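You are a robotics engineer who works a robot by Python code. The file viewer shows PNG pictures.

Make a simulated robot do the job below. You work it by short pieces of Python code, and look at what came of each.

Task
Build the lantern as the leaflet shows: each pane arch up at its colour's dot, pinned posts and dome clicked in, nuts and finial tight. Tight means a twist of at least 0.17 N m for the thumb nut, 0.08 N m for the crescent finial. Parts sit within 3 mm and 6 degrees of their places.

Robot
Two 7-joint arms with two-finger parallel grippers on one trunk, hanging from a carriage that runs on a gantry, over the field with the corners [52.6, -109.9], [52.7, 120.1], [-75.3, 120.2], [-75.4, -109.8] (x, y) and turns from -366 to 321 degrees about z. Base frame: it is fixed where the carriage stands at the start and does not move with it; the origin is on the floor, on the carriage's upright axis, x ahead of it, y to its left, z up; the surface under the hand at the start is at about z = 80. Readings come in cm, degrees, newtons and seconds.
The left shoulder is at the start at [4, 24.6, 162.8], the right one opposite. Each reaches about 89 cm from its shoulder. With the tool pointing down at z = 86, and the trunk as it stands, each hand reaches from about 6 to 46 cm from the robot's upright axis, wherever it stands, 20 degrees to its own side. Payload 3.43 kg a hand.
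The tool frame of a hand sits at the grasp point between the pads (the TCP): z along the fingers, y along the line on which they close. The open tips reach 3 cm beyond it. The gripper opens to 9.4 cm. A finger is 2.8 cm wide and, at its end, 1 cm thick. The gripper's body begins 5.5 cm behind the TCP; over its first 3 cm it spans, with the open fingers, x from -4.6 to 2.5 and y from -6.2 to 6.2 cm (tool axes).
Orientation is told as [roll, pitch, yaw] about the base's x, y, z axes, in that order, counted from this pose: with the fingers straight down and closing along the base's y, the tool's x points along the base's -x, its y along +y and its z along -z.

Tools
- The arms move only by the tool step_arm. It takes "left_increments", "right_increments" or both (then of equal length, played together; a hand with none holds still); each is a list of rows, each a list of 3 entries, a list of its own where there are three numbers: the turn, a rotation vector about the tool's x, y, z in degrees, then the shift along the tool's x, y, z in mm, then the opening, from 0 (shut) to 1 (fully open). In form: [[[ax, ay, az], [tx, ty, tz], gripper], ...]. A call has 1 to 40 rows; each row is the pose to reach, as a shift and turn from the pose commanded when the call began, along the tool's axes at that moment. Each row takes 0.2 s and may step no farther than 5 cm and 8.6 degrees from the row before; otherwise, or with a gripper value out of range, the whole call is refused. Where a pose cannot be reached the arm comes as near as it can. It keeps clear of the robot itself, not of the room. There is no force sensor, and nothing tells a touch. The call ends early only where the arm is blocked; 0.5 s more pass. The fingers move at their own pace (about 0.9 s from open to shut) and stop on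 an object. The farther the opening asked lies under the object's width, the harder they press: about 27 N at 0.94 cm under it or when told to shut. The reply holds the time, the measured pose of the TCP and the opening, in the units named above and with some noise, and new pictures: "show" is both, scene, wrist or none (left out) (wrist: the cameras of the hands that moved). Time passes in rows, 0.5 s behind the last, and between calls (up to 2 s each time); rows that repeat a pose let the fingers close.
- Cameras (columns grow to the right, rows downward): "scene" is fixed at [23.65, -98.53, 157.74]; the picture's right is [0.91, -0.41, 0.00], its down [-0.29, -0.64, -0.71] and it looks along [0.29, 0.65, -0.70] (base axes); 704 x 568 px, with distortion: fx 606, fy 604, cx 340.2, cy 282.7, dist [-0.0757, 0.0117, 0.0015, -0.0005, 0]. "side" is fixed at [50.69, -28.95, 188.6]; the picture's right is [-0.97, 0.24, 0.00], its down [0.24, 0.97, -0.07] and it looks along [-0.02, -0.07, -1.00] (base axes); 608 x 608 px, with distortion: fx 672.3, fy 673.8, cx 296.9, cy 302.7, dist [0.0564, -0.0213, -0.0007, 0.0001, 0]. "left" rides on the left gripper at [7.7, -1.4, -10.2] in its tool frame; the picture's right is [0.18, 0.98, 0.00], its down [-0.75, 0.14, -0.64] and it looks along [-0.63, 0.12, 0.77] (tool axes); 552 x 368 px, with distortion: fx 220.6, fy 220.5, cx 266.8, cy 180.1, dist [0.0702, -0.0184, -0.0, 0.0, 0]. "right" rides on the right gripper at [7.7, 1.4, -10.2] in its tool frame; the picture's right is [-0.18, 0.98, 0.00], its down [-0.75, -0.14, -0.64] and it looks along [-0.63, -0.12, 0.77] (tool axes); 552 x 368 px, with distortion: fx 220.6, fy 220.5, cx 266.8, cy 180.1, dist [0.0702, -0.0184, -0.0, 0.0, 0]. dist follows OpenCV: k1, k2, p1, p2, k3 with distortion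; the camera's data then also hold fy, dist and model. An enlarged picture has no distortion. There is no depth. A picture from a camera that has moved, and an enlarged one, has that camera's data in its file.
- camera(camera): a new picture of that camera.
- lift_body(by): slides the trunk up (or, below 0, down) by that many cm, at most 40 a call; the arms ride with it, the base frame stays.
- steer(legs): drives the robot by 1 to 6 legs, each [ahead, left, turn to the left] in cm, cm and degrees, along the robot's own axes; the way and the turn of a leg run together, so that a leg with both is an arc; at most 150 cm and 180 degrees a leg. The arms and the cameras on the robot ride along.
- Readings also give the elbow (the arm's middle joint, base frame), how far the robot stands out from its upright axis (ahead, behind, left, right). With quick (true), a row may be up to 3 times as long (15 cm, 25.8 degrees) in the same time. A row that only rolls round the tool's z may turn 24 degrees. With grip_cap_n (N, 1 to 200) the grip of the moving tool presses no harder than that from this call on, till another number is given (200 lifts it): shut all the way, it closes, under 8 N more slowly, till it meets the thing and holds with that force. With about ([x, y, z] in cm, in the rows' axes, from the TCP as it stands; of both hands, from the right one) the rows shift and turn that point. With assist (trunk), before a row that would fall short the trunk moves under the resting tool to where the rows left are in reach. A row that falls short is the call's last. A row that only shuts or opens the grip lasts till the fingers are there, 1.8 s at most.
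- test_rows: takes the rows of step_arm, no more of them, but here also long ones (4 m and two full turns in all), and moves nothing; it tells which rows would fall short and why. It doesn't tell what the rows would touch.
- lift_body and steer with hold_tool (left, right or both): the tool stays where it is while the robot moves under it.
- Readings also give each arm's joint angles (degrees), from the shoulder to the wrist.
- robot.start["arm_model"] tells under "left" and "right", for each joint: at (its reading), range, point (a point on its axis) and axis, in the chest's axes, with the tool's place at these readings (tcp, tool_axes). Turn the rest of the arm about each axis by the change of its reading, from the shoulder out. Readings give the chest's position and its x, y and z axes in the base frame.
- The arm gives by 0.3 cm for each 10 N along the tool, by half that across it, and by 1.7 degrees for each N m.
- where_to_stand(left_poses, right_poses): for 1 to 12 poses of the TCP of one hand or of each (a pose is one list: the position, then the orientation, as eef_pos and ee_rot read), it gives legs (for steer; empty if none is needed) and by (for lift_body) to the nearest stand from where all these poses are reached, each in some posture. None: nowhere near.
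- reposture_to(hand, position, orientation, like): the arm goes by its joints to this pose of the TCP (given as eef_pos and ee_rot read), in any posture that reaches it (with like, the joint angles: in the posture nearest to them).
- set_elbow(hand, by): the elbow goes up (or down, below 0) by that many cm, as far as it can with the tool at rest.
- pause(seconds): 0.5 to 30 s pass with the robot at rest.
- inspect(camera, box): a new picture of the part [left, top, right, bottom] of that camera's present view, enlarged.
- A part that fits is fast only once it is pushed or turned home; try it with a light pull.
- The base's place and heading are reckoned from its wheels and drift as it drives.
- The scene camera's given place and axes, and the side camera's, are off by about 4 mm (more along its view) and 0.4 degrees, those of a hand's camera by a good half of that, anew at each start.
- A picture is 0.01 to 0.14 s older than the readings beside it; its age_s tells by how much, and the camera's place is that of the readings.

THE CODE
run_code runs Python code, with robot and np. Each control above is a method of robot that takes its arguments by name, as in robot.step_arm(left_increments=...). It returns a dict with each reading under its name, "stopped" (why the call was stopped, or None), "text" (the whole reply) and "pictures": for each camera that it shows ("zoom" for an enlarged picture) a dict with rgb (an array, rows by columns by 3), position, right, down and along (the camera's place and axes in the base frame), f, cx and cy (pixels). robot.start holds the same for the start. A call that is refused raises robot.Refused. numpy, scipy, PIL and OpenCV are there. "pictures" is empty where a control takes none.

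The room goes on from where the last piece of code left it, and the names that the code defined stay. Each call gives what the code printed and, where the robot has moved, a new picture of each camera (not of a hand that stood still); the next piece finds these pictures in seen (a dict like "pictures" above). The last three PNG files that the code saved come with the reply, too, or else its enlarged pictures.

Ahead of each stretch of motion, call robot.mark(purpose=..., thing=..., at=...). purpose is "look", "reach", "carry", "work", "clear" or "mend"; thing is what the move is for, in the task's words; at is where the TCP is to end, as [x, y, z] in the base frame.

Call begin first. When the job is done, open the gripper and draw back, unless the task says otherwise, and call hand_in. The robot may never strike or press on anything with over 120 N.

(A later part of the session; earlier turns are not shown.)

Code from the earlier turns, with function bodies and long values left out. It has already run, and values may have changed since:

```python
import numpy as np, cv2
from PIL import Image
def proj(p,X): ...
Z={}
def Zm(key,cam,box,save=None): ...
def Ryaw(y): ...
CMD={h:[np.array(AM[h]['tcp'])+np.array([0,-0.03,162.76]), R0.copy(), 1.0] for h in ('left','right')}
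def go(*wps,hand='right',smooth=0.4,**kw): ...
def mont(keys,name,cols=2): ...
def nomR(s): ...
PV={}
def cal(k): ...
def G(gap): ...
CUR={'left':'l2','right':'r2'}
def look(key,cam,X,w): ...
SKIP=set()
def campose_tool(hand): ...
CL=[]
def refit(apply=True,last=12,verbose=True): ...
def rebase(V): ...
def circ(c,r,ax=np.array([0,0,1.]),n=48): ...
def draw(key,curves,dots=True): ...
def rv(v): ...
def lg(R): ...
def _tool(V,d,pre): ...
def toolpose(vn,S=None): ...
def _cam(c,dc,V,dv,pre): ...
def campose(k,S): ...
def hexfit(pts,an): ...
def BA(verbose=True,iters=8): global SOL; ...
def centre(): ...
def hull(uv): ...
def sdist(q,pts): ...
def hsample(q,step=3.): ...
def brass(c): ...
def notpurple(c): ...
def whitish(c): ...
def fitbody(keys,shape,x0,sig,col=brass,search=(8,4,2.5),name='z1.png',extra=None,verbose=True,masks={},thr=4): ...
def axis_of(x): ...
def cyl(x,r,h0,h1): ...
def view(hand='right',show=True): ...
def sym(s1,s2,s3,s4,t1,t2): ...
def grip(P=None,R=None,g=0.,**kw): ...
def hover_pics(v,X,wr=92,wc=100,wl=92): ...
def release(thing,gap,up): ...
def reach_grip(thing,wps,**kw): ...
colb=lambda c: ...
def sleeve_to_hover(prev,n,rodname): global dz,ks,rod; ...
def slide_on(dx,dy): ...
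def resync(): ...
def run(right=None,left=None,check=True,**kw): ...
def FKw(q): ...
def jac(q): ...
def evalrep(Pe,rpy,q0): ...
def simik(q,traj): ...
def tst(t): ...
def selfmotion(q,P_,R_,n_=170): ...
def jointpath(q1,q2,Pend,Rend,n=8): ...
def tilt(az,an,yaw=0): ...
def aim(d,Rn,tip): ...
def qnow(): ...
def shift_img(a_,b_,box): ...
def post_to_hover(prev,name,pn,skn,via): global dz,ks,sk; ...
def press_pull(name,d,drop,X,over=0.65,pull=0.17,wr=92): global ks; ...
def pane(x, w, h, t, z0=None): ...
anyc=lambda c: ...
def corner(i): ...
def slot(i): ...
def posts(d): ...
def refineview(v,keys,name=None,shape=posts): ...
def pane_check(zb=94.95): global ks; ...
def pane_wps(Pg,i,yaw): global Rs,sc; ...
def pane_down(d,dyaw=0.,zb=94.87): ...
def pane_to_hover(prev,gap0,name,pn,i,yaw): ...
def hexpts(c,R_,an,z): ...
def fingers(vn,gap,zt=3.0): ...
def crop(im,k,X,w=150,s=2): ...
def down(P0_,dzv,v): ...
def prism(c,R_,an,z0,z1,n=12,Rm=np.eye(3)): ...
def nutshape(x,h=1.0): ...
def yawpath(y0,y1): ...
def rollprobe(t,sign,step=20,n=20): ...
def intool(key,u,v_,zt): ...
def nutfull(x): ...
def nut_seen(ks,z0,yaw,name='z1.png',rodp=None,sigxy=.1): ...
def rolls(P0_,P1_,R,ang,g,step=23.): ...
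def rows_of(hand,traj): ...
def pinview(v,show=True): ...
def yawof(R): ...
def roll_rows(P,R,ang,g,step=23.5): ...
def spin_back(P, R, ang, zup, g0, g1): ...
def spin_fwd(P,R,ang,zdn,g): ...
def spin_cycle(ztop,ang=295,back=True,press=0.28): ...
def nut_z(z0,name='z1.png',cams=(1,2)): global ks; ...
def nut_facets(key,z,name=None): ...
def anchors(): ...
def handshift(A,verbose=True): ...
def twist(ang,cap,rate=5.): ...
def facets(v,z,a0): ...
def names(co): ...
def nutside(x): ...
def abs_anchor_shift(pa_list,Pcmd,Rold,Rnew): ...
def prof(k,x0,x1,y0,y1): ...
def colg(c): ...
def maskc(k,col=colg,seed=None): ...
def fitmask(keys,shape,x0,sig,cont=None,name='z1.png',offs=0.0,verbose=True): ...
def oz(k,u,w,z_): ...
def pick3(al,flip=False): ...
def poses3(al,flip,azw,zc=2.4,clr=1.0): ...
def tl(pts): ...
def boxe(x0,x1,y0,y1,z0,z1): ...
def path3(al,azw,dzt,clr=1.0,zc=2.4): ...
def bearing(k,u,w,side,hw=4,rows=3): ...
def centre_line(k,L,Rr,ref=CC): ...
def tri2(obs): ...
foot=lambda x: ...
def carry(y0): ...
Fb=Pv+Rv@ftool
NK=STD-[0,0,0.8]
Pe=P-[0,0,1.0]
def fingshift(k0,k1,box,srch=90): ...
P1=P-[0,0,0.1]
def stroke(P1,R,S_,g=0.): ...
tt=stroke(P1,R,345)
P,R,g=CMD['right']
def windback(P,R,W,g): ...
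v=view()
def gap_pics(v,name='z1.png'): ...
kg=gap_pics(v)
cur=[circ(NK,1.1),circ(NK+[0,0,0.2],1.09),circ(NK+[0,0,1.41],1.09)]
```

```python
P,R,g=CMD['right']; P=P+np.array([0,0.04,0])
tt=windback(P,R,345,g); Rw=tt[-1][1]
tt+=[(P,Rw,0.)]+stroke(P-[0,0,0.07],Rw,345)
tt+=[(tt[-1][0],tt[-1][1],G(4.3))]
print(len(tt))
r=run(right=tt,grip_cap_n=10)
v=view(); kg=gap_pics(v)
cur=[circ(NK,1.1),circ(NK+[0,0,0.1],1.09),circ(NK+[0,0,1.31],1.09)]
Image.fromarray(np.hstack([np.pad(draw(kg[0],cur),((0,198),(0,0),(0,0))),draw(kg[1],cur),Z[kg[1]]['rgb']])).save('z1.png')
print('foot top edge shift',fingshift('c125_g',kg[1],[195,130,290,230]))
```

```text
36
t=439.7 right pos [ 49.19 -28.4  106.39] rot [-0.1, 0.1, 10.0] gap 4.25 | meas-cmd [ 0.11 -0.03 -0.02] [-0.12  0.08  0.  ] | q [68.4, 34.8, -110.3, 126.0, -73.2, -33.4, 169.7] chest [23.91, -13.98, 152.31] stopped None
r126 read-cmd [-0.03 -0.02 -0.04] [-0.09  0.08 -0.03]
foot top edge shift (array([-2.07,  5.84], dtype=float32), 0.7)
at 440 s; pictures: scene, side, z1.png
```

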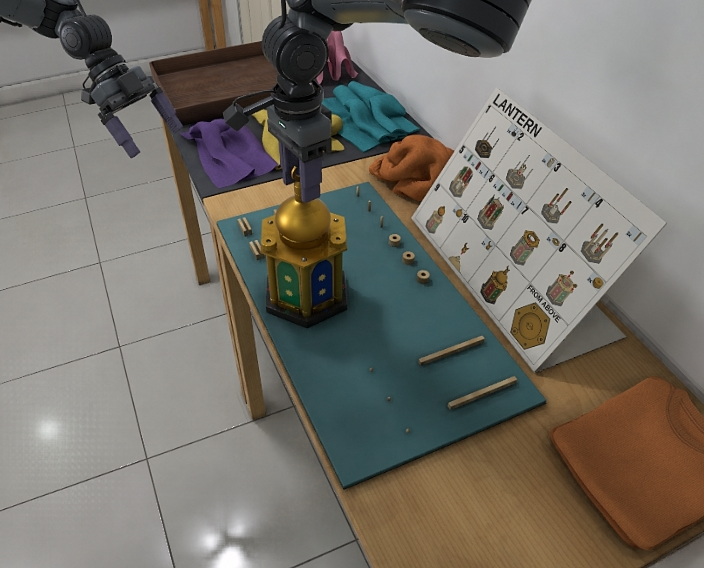

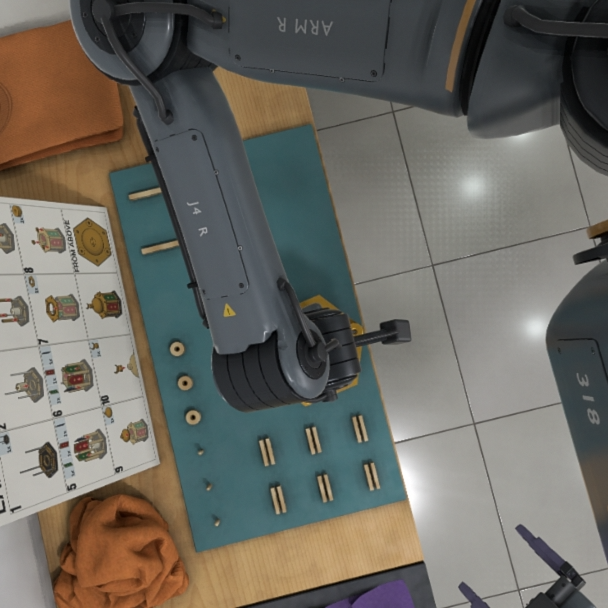

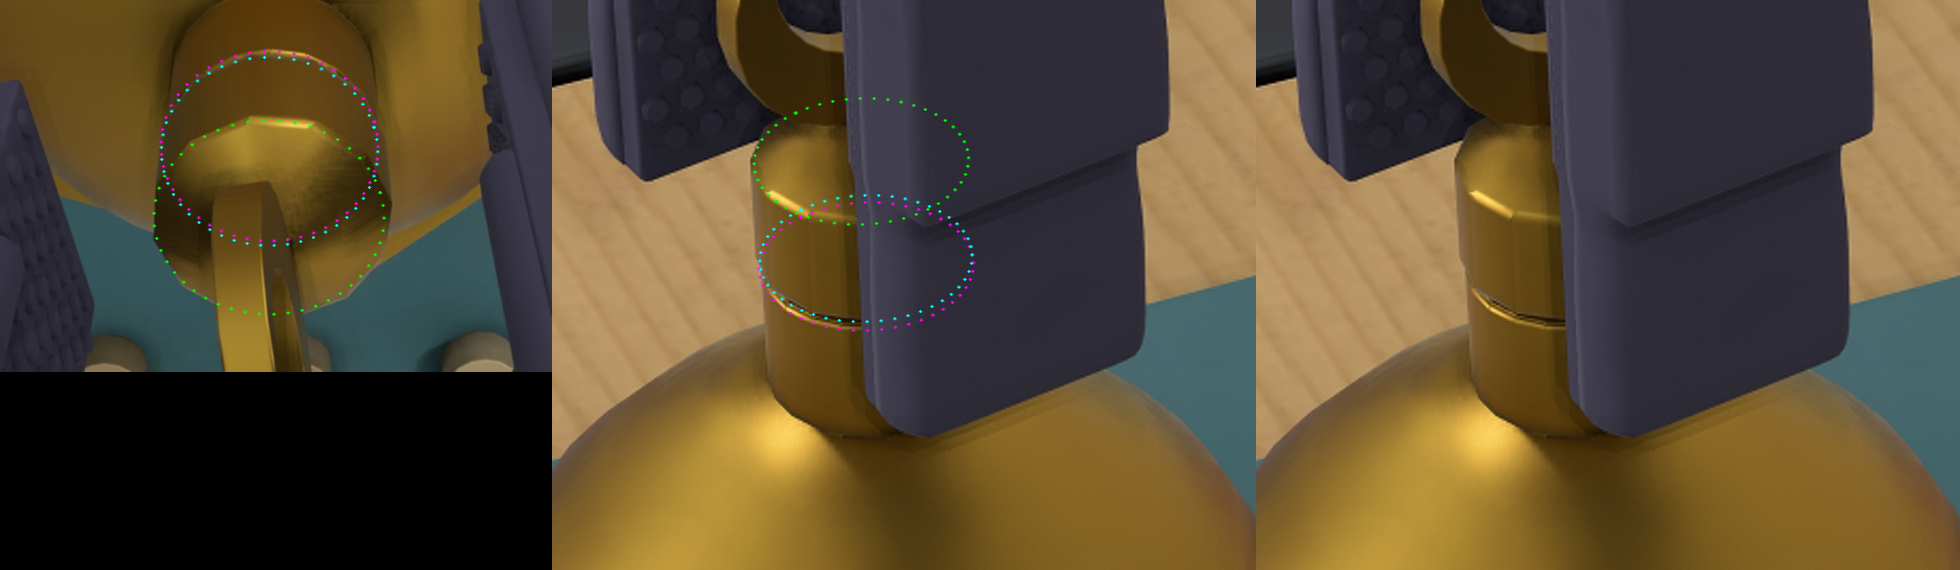

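```python
def strip(keys,name='z1.png'):
    Image.fromarray(np.hstack([cv2.resize(Z[k]['rgb'][170:350,190:320],None,fx=4,fy=4,interpolation=cv2.INTER_CUBIC) for k in keys])).save(name)
strip(['c125_g','c126_g'])
for k in ('c125_g','c126_g'):
    g_=Z[k]['rgb'][:,283:293].astype(float).mean(1).sum(1); print(k,Z[k]['cy'],[(y_,int(g_[y_])) for y_ in range(304,332)])
p=cal('c126_g'); print('px per cm',proj(p,NK)[0]-proj(p,NK+[0,0,1])[0])
look(v+'_c','right',NK+[0,0,3],110)
Image.fromarray(cv2.resize(Z[v+'_c']['rgb'],None,fx=2,fy=2,interpolation=cv2.INTER_CUBIC)).save('z2.png')
```

```text
c125_g 1610.1 [(304, 177), (305, 177), (306, 178), (307, 178), (308, 180), (309, 189), (310, 187), (311, 147), (312, 99), (313, 76), (314, 78), (315, 79), (316, 81), (317, 78), (318, 68), (319, 83), (320, 124), (321, 163), (322, 168), (323, 179), (324, 208), (325, 237), (326, 274), (327, 289), (328, 264), (329, 218), (330, 189), (331, 188)]
c126_g 1610.1 [(304, 173), (305, 173), (306, 172), (307, 171), (308, 173), (309, 173), (310, 173), (311, 173), (312, 171), (313, 178), (314, 190), (315, 186), (316, 172), (317, 130), (318, 73), (319, 61), (320, 100), (321, 142), (322, 147), (323, 160), (324, 190), (325, 222), (326, 266), (327, 289), (328, 268), (329, 219), (330, 190), (331, 186)]
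px per cm [ 3.822 79.994]
at 440 s; pictures: z1.png, z2.png
```

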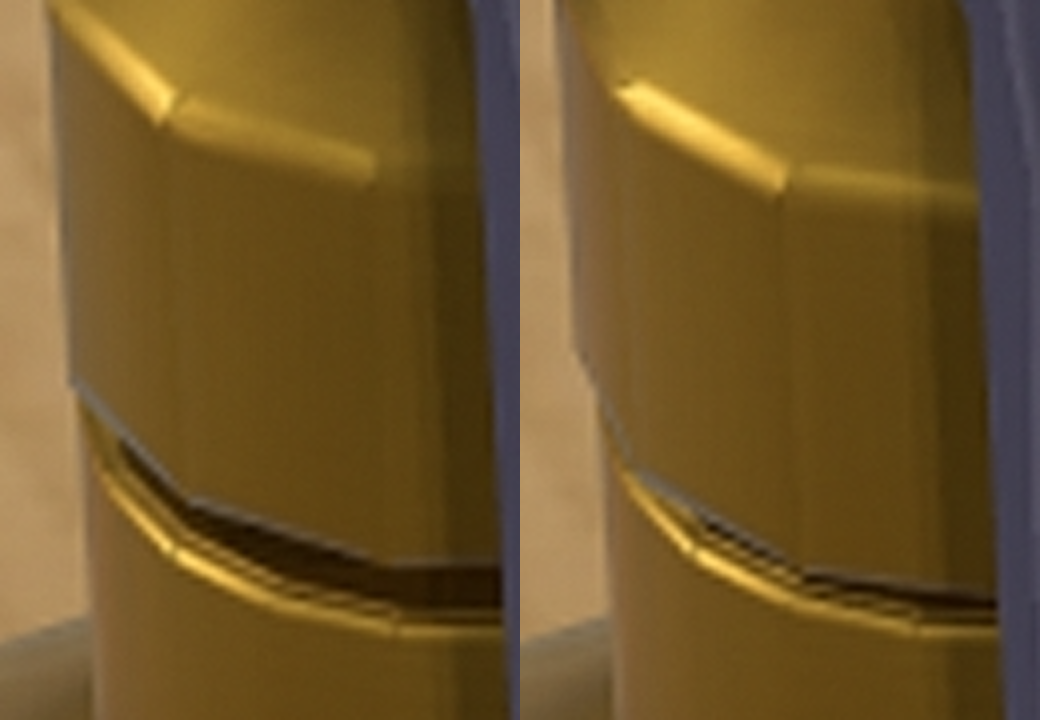

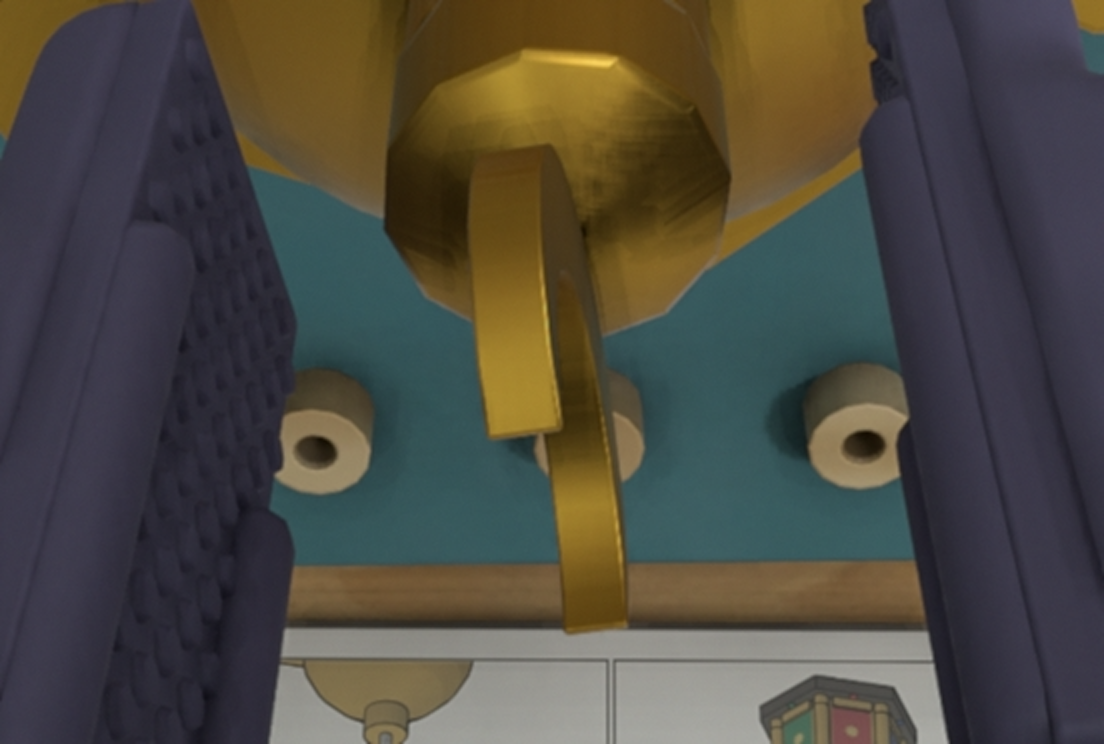

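```python
P,R,g=CMD['right']
tt=windback(P,R,200,g)[1:]; Rw=tt[-1][1]
tt+=[(P,Rw,0.)]+stroke(P-[0,0,0.05],Rw,200)
tt+=[(tt[-1][0],tt[-1][1],G(4.3))]
r=run(right=tt,grip_cap_n=10)
v=view(); kg=gap_pics(v)
strip(['c125_g','c126_g',kg[1]])
g_=Z[kg[1]]['rgb'][:,283:293].astype(float).mean(1).sum(1); print([(y_,int(g_[y_])) for y_ in range(310,332)])
look(v+'_c','right',NK+[0,0,2],110)
Image.fromarray(cv2.resize(Z[v+'_c']['rgb'],None,fx=2,fy=2,interpolation=cv2.INTER_CUBIC)).save('z2.png')
```

```text
t=446.8 right pos [ 49.08 -28.4  106.24] rot [0.0, 0.2, 10.0] gap 4.3 | meas-cmd [-0.   -0.03 -0.12] [-0.03  0.2  -0.  ] | q [68.0, 35.0, -109.9, 126.0, -73.4, -33.4, 169.5] chest [23.91, -13.98, 152.27] stopped None
r127 read-cmd [ 0.02 -0.04 -0.08] [ 0.01  0.21 -0.04]
[(310, 166), (311, 163), (312, 163), (313, 164), (314, 164), (315, 165), (316, 165), (317, 165), (318, 165), (319, 171), (320, 194), (321, 187), (322, 130), (323, 98), (324, 134), (325, 197), (326, 253), (327, 284), (328, 261), (329, 209), (330, 180), (331, 176)]
at 447 s; pictures: scene, side, z1.png, z2.png
```

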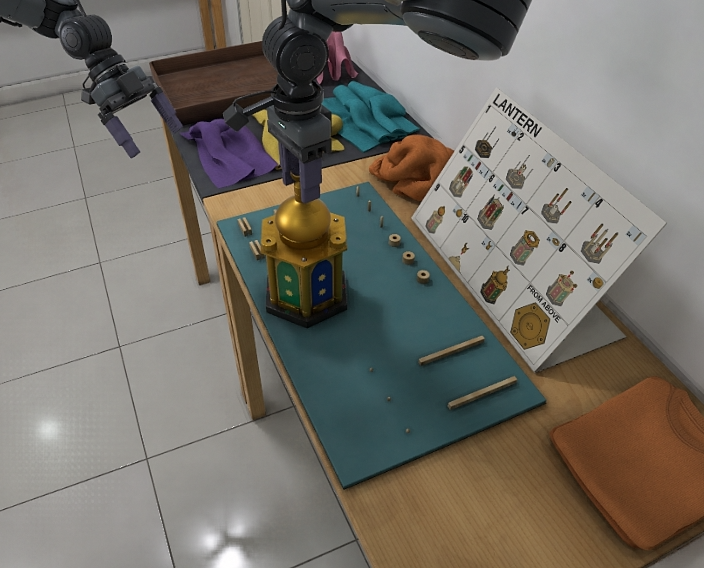

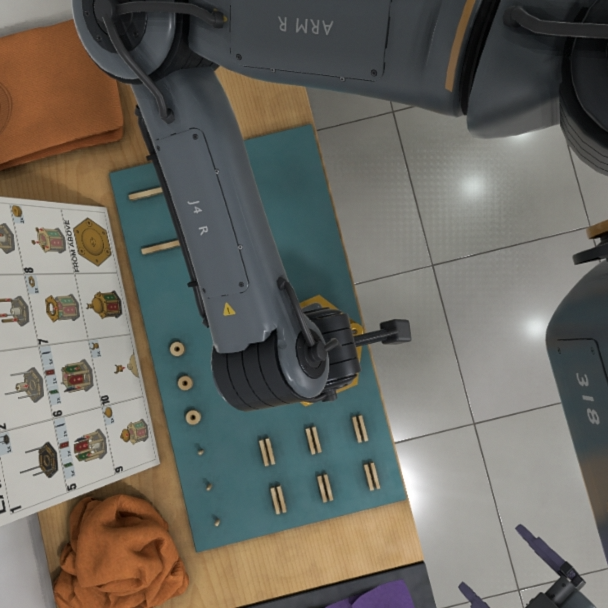

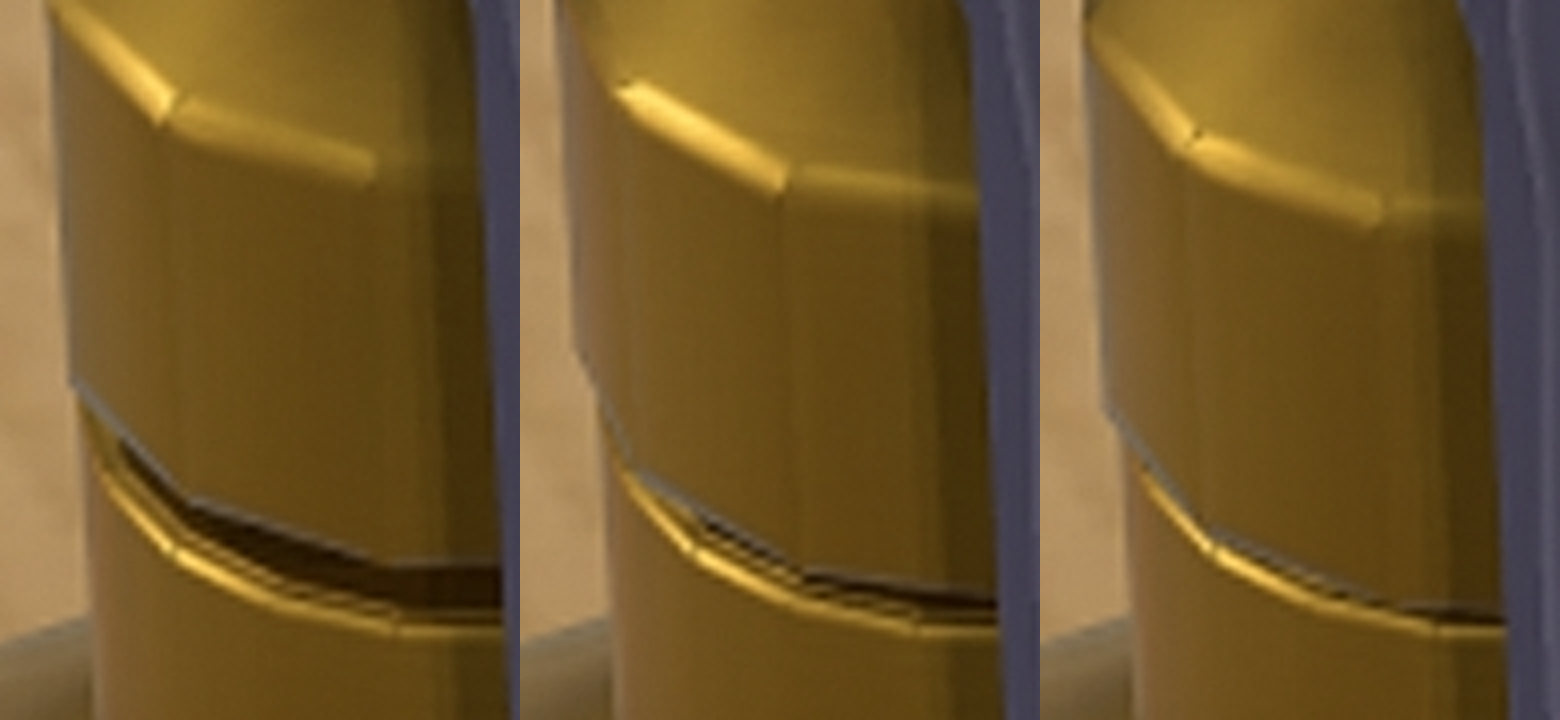

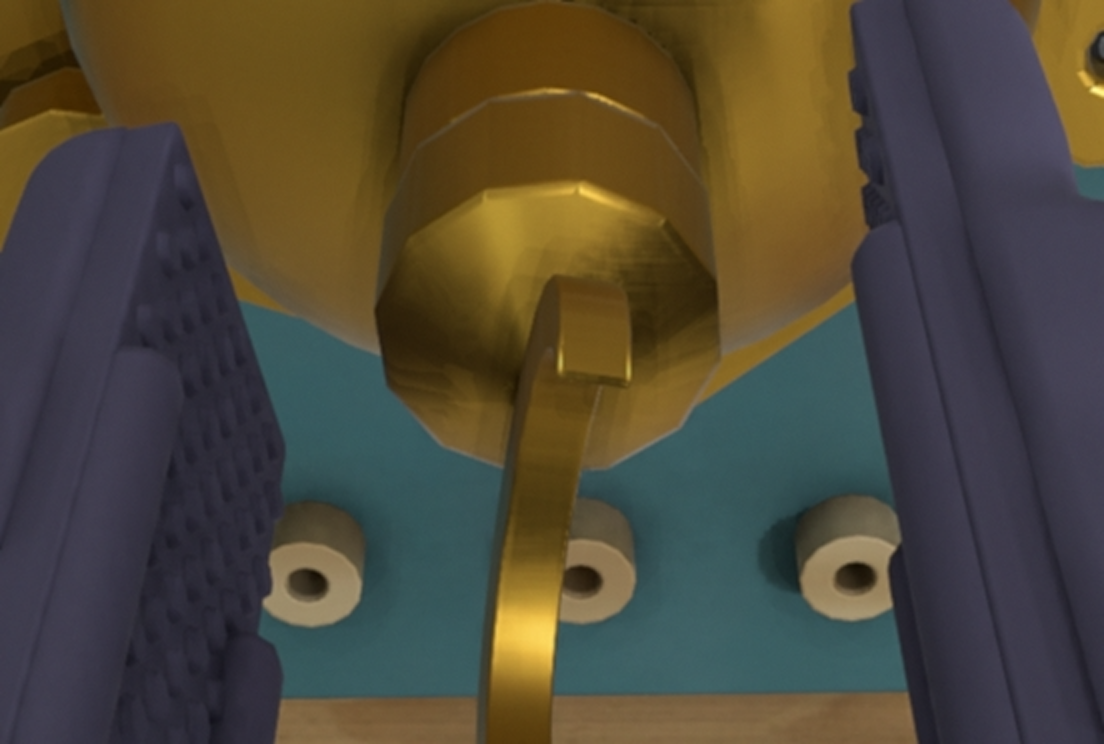

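```python
P,R,g=CMD['right']
tt=windback(P,R,183,g)[1:]; Rw=tt[-1][1]
tt+=[(P,Rw,0.)]
r=run(right=tt,grip_cap_n=10); v=view(show=False); SKIP.add(CL[-1][0])
BOX=[222,118,312,208]
def tips(key):
    # direction of the crescent in the tool frame from its rectified top view
    Zm(key,'right',[212,125,322,198]); PV[key]=CUR['right']; return Z[key]['rgb']
im0=tips('r128_t'); 
def step_turn(a_,rate=12.):
    P,R,g=CMD['right']; n=int(np.ceil(a_/rate))
    r=run(right=[(P,rv([0,0,-a_*(i+1)/n])@R,0.) for i in range(n)]); v=view(); SKIP.add(CL[-1][0]); im=tips(v+'_t')
    return v,im
v,im1=step_turn(65)
print('crescent shift in hand',fingshift('r128_t',v+'_t',[235,130,330,330]))
Image.fromarray(np.hstack([im0,im1])).save('z1.png')
```

```text
t=451.3 right pos [ 49.1  -28.38 106.28] rot [0.1, 0.1, -166.8] gap 2.21 | meas-cmd [ 0.02 -0.01 -0.08] [-0.07 -0.12  0.2 ] | q [81.4, 28.3, -126.3, 126.9, -60.2, -29.5, -9.8] chest [24.03, -14.07, 152.54] stopped None
t=453.7 right pos [ 49.11 -28.37 106.26] rot [0.1, 0.1, 127.9] gap 2.21 | meas-cmd [ 0.03  0.   -0.1 ] [-0.14  0.02 -0.1 ] | q [76.5, 31.3, -120.0, 126.7, -65.7, -30.8, 54.2] chest [23.89, -14.11, 152.33] stopped None
r129 read-cmd [-0.02  0.02  0.01] [-0.16 -0.03 -0.17]
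crescent shift in hand (array([-0.76,  4.19], dtype=float32), 0.59)
at 454 s; pictures: scene, right, side, z1.png
```

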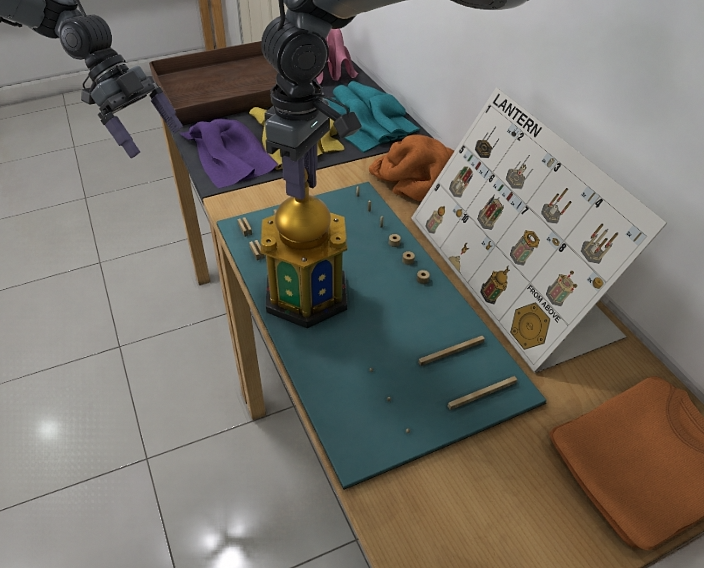

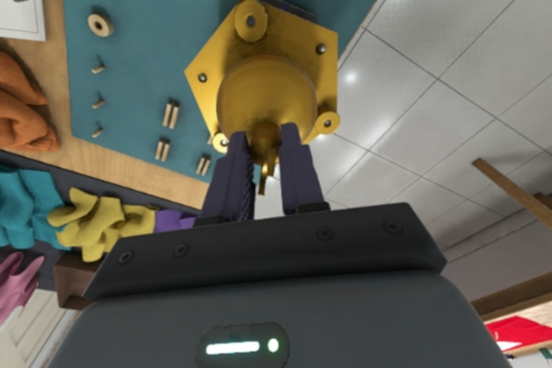

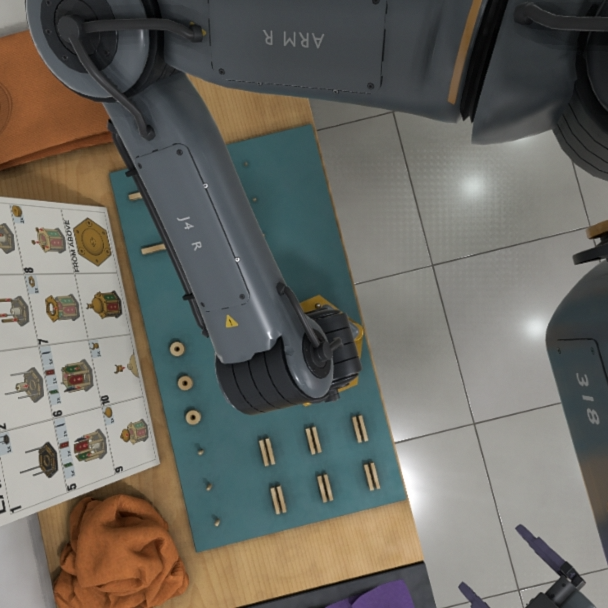

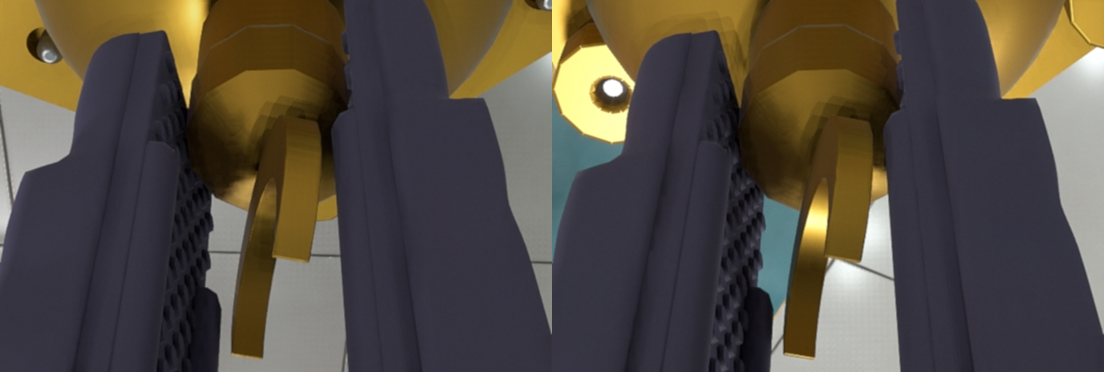

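```python
v,im2=step_turn(50,rate=10)
look('c130_g','scene',NK+[0,0,0.6],36)
Image.fromarray(np.hstack([im1,im2])).save('z1.png'); Image.fromarray(Z['c130_g']['rgb']).save('z2.png')
```

```text
t=455.1 right pos [ 49.12 -28.37 106.25] rot [0.1, 0.1, 78.0] gap 2.21 | meas-cmd [ 0.04  0.   -0.11] [-0.08  0.12 -0.  ] | q [72.7, 33.2, -115.2, 126.4, -69.5, -31.9, 102.8] chest [23.94, -14.09, 152.27] stopped None
r130 read-cmd [ 0.04 -0.01 -0.02] [-0.14  0.12 -0.11]
at 455 s; pictures: scene, right, side, z1.png, z2.png
```

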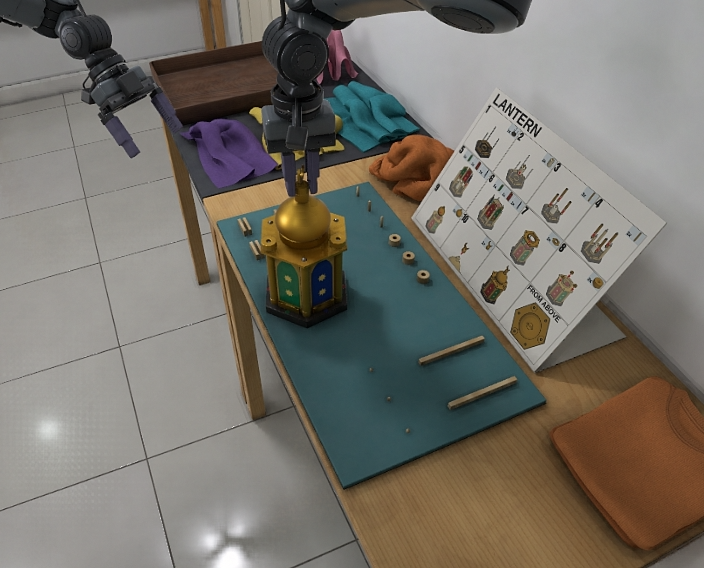

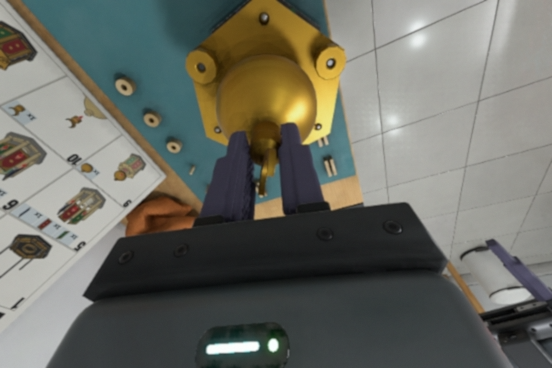

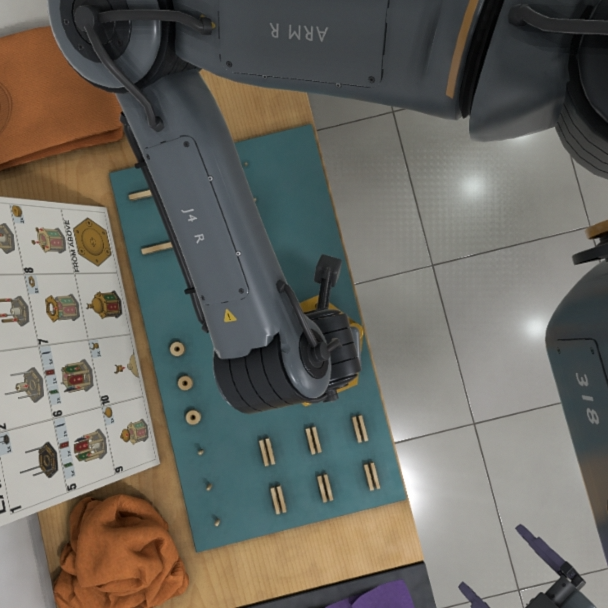

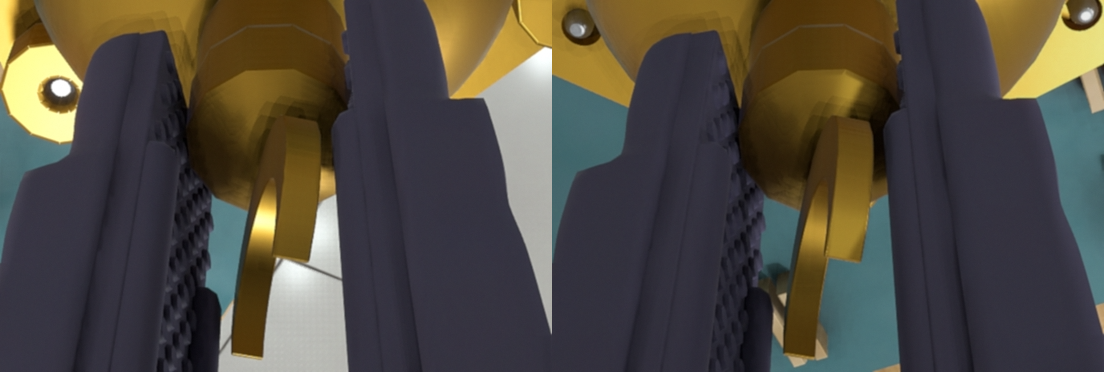

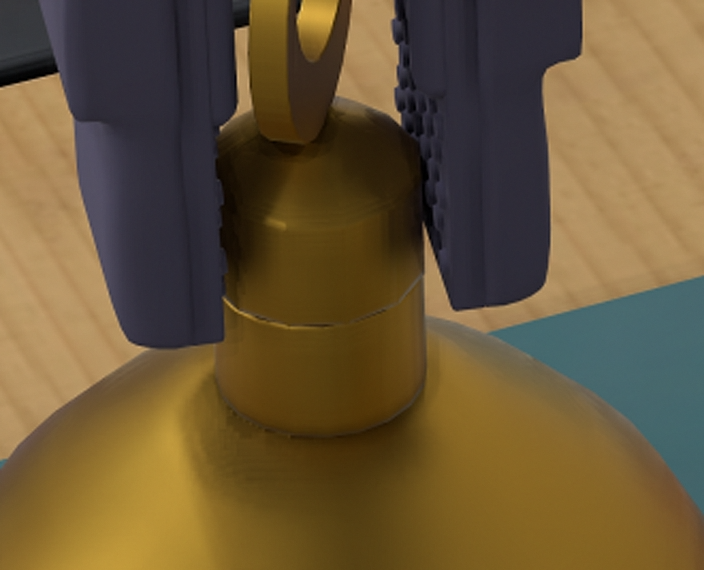

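```python
v,im3=step_turn(48,rate=8)
look('c131_g','scene',NK+[0,0,0.6],36)
Image.fromarray(np.hstack([im2,im3])).save('z1.png')
Image.fromarray(np.vstack([cv2.resize(Z[k]['rgb'][270:450,200:440],None,fx=3,fy=3,interpolation=cv2.INTER_CUBIC) for k in ('c130_g','c131_g')])).save('z2.png')
```

```text
t=456.6 right pos [ 49.13 -28.38 106.24] rot [0.1, 0.1, 30.0] gap 2.21 | meas-cmd [ 0.05 -0.01 -0.12] [ 0.04  0.14 -0.  ] | q [68.9, 34.8, -110.8, 126.1, -72.7, -33.0, 149.7] chest [23.94, -14.09, 152.28] stopped None
r131 read-cmd [ 0.04 -0.03 -0.08] [ 0.06  0.17 -0.04]
at 457 s; pictures: scene, right, side, z1.png, z2.png
```

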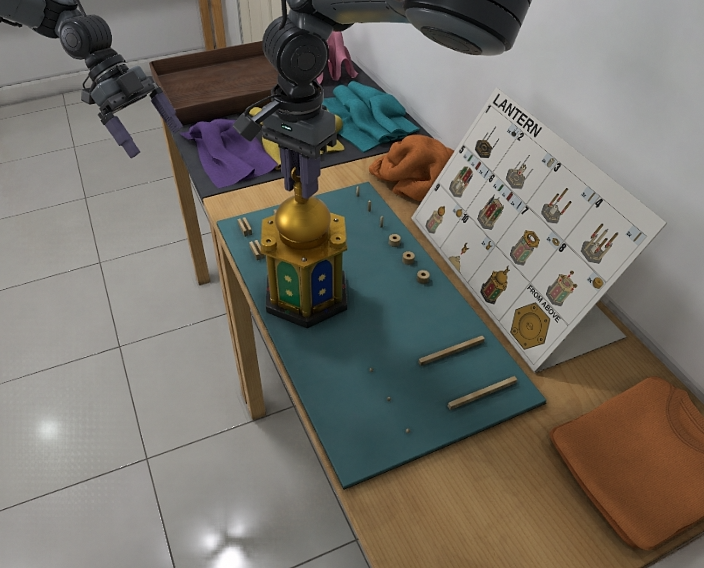

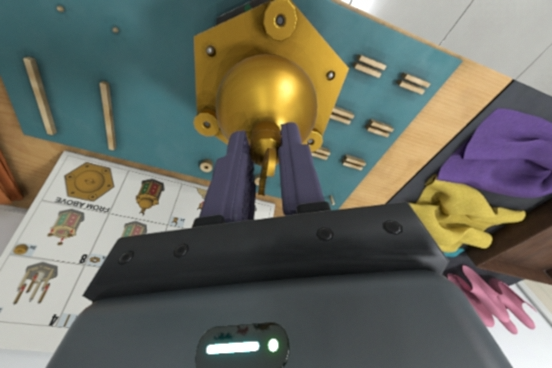

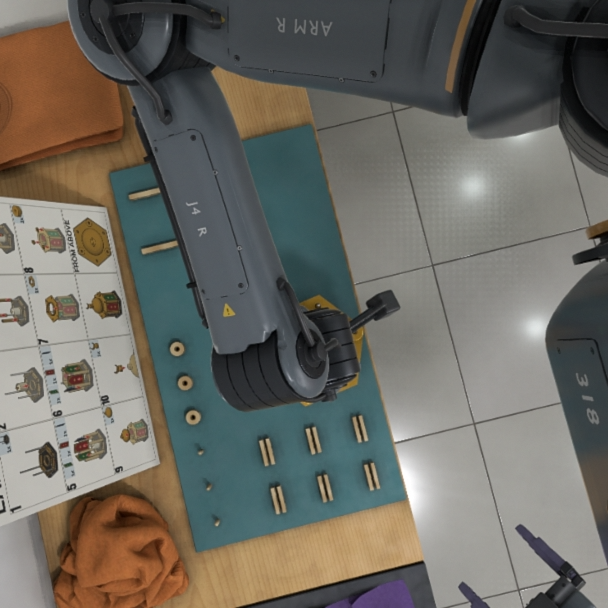

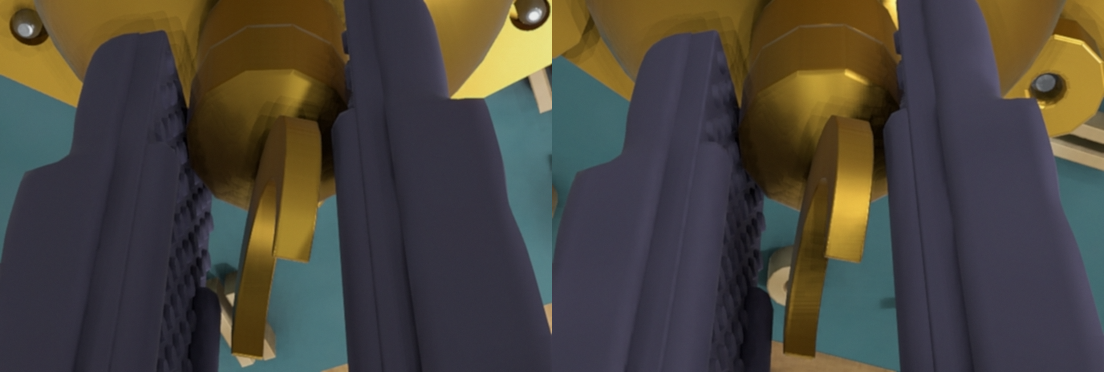

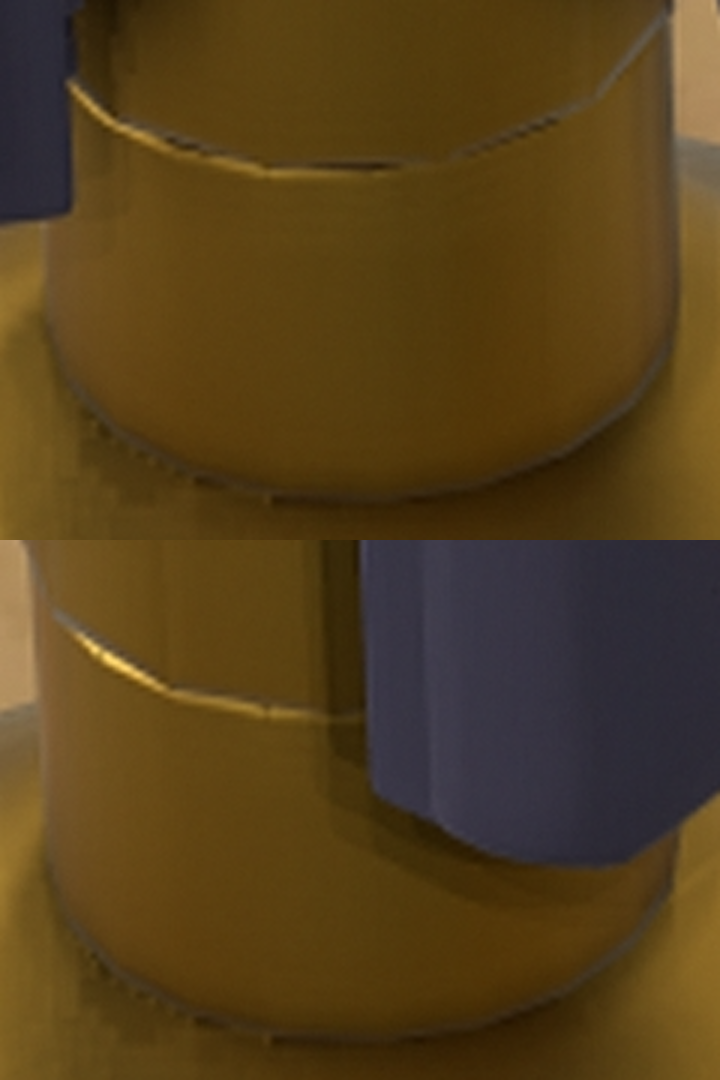

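```python
v,im4=step_turn(20,rate=5)
look('c132_g','scene',NK+[0,0,0.6],36)
Image.fromarray(np.hstack([im3,im4])).save('z1.png')
Image.fromarray(np.vstack([cv2.resize(Z[k]['rgb'][180:450,200:440],None,fx=2,fy=2,interpolation=cv2.INTER_CUBIC) for k in ('c127_g','c132_g')])).save('z2.png')
A=anchors(); print(len(A))
```

```text
t=457.6 right pos [ 49.13 -28.38 106.23] rot [0.1, 0.2, 10.4] gap 2.21 | meas-cmd [ 0.05 -0.01 -0.13] [0.06 0.21 0.4 ] | q [68.1, 35.0, -109.8, 126.0, -73.5, -33.2, 169.0] chest [23.94, -14.09, 152.28] stopped None
r132 read-cmd [ 0.05  0.01 -0.06] [0.02 0.18 0.41]
16
at 458 s; pictures: scene, right, side, z1.png, z2.png
```

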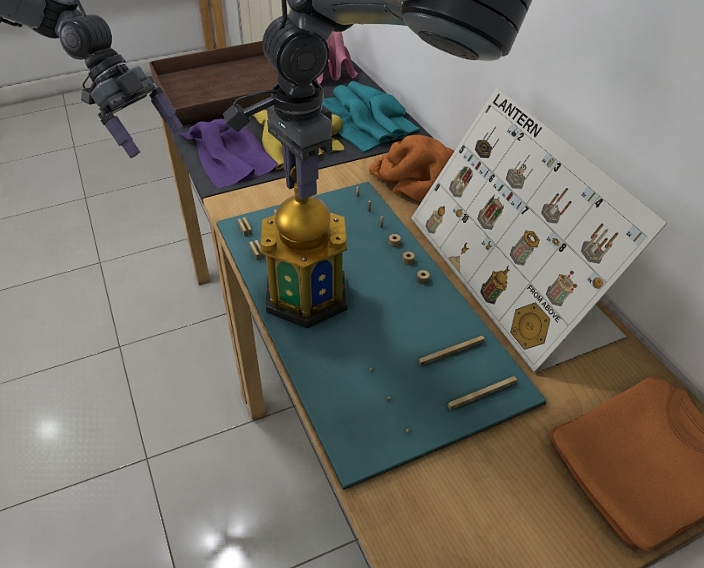

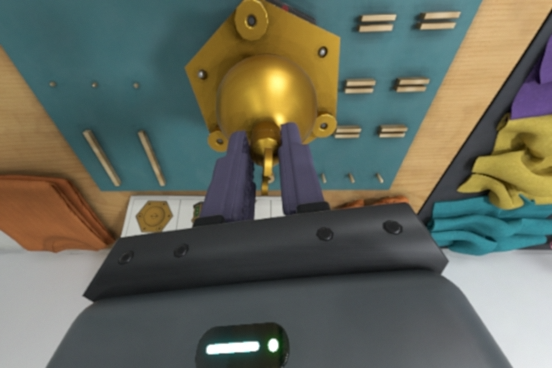

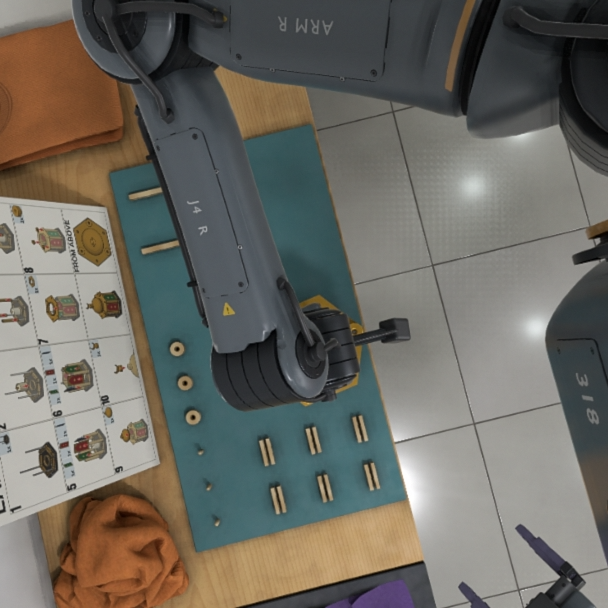

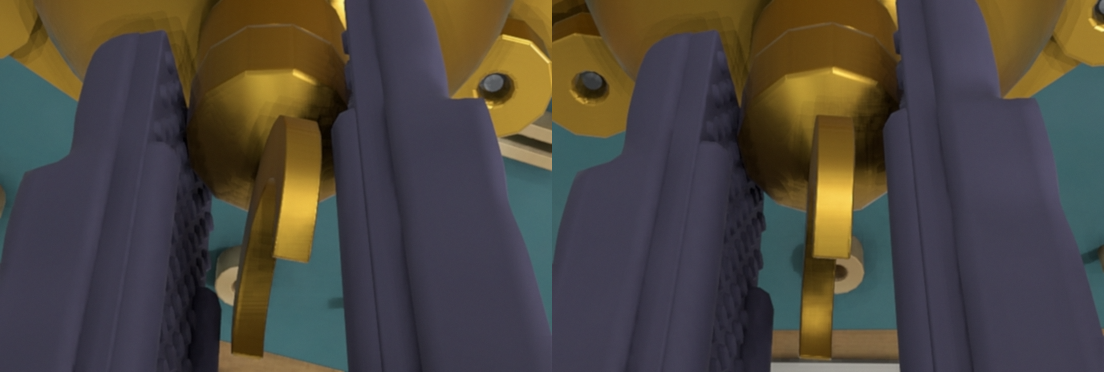

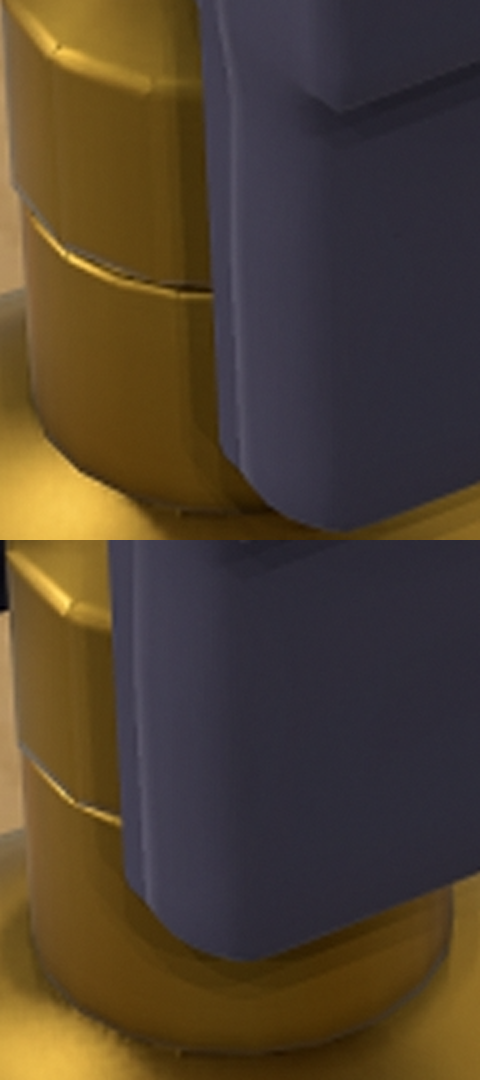

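```python
r=release('crescent finial',4.6,5)
v=view()
d=handshift(A); print('torque est',d[5]/1.7)
im5=tips(v+'_t'); look('c133_g','scene',NK+[0,0,0.6],36)
Image.fromarray(np.hstack([im4,im5])).save('z1.png')
Image.fromarray(np.vstack([cv2.resize(Z[k]['rgb'][180:450,200:440],None,fx=2,fy=2,interpolation=cv2.INTER_CUBIC) for k in ('c132_g','c133_g')])).save('z2.png')
```

```text
t=458.4 right pos [ 49.13 -28.38 106.23] rot [0.0, 0.2, 9.9] gap 4.57 | meas-cmd [ 0.05 -0.01 -0.13] [-0.03  0.2  -0.1 ] | q [68.0, 35.1, -109.7, 126.0, -73.5, -33.3, 169.6] chest [23.94, -14.09, 152.27] stopped None
r133 read-cmd [-0.    0.04 -0.11] [-0.02  0.21 -0.16]
16 anchors; shift [-0.001  0.002  0.006] turn [ 0.011  0.012 -0.631] sd yaw 0.006 rms 6.6
torque est -0.3709601859805832
at 458 s; pictures: scene, right, side, z1.png, z2.png
```

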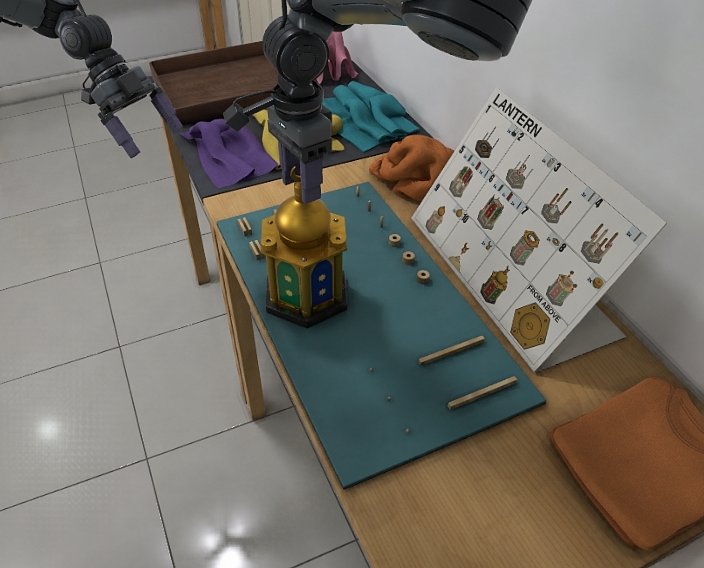

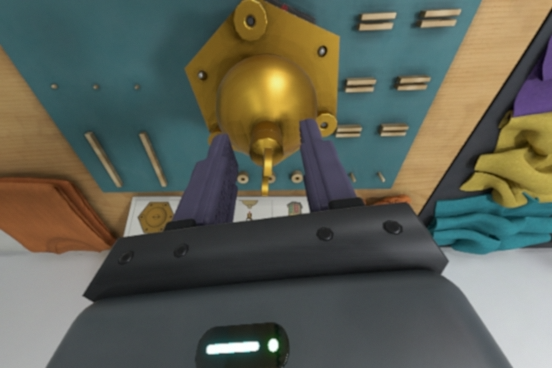

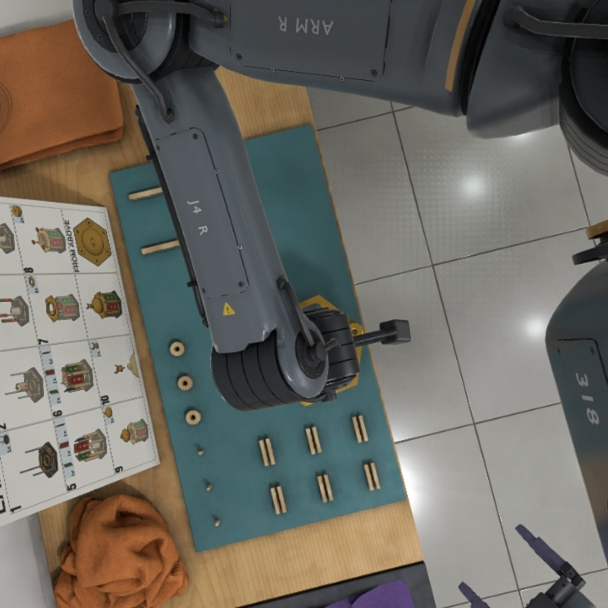

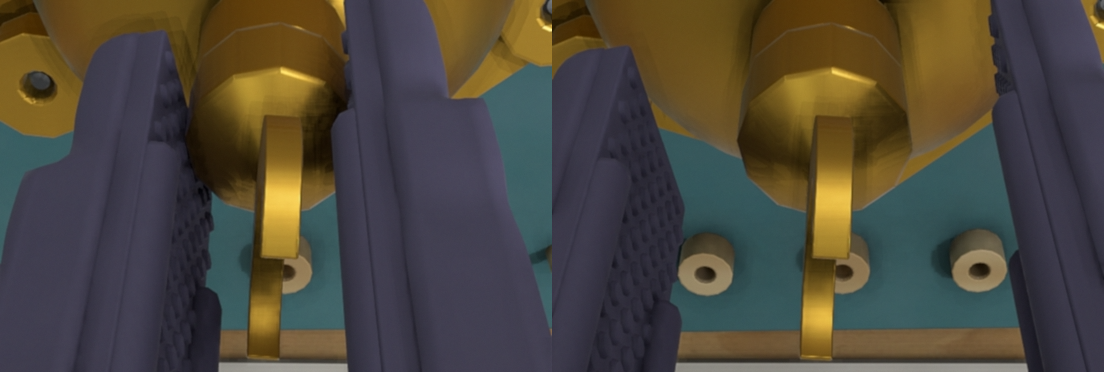

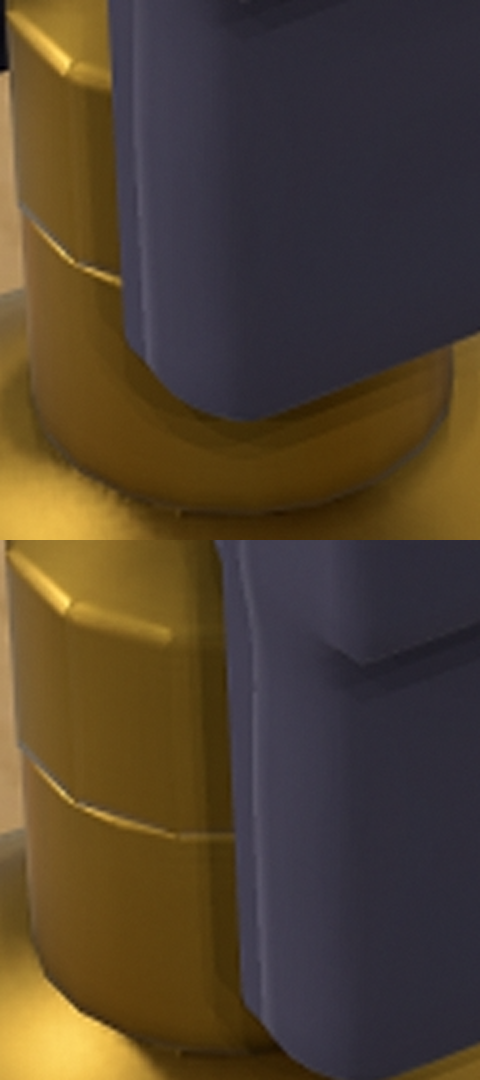

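```python
P,R,g=CMD['right']; Pe=np.array([59,-47,112.5])
robot.mark(purpose='clear',thing='crescent finial',at=Pe.tolist())
r=go(dict(P=P+[0,0,3],v=8),dict(P=P+[0,0,7],v=12),dict(P=Pe,R=Ryaw(50),g=G(7)))
v=view()
look('c134_a','scene',[49.05,-28.5,94],190); look('s134_a','side',[49.05,-28.5,95],135); look('l134_a','left',[49.05,-28.5,90],130); look(v+'_a','right',[49.05,-28.5,92],200)
mont(['c134_a','s134_a','l134_a',v+'_a'],'z1.png')
```

```text
Traceback (most recent call last):
  File "code185", line 3, in <module>
    r=go(dict(P=P+[0,0,3],v=8),dict(P=P+[0,0,7],v=12),dict(P=Pe,R=Ryaw(50),g=G(7)))
  File "code15", line 49, in go
    return run(**{hand:plan(hand,wps,smooth=smooth)},**kw)
  File "code39", line 16, in run
    if 'fall short' in tx: raise RuntimeError('not run: '+tx)
                           ^^^^^^^^^^^^^^^^^^^^^^^^^^^^^^^^^^
RuntimeError: not run: right hand would fall short: row 4 (row 4: joint 5, 7 at its end (1 is at the shoulder); short by 2.1 cm and 0.0 degrees; another posture of the arm reaches the last pose; with assist the robot looks for a place from which the rows are in reach)
at 458 s; pictures: scene, side
```

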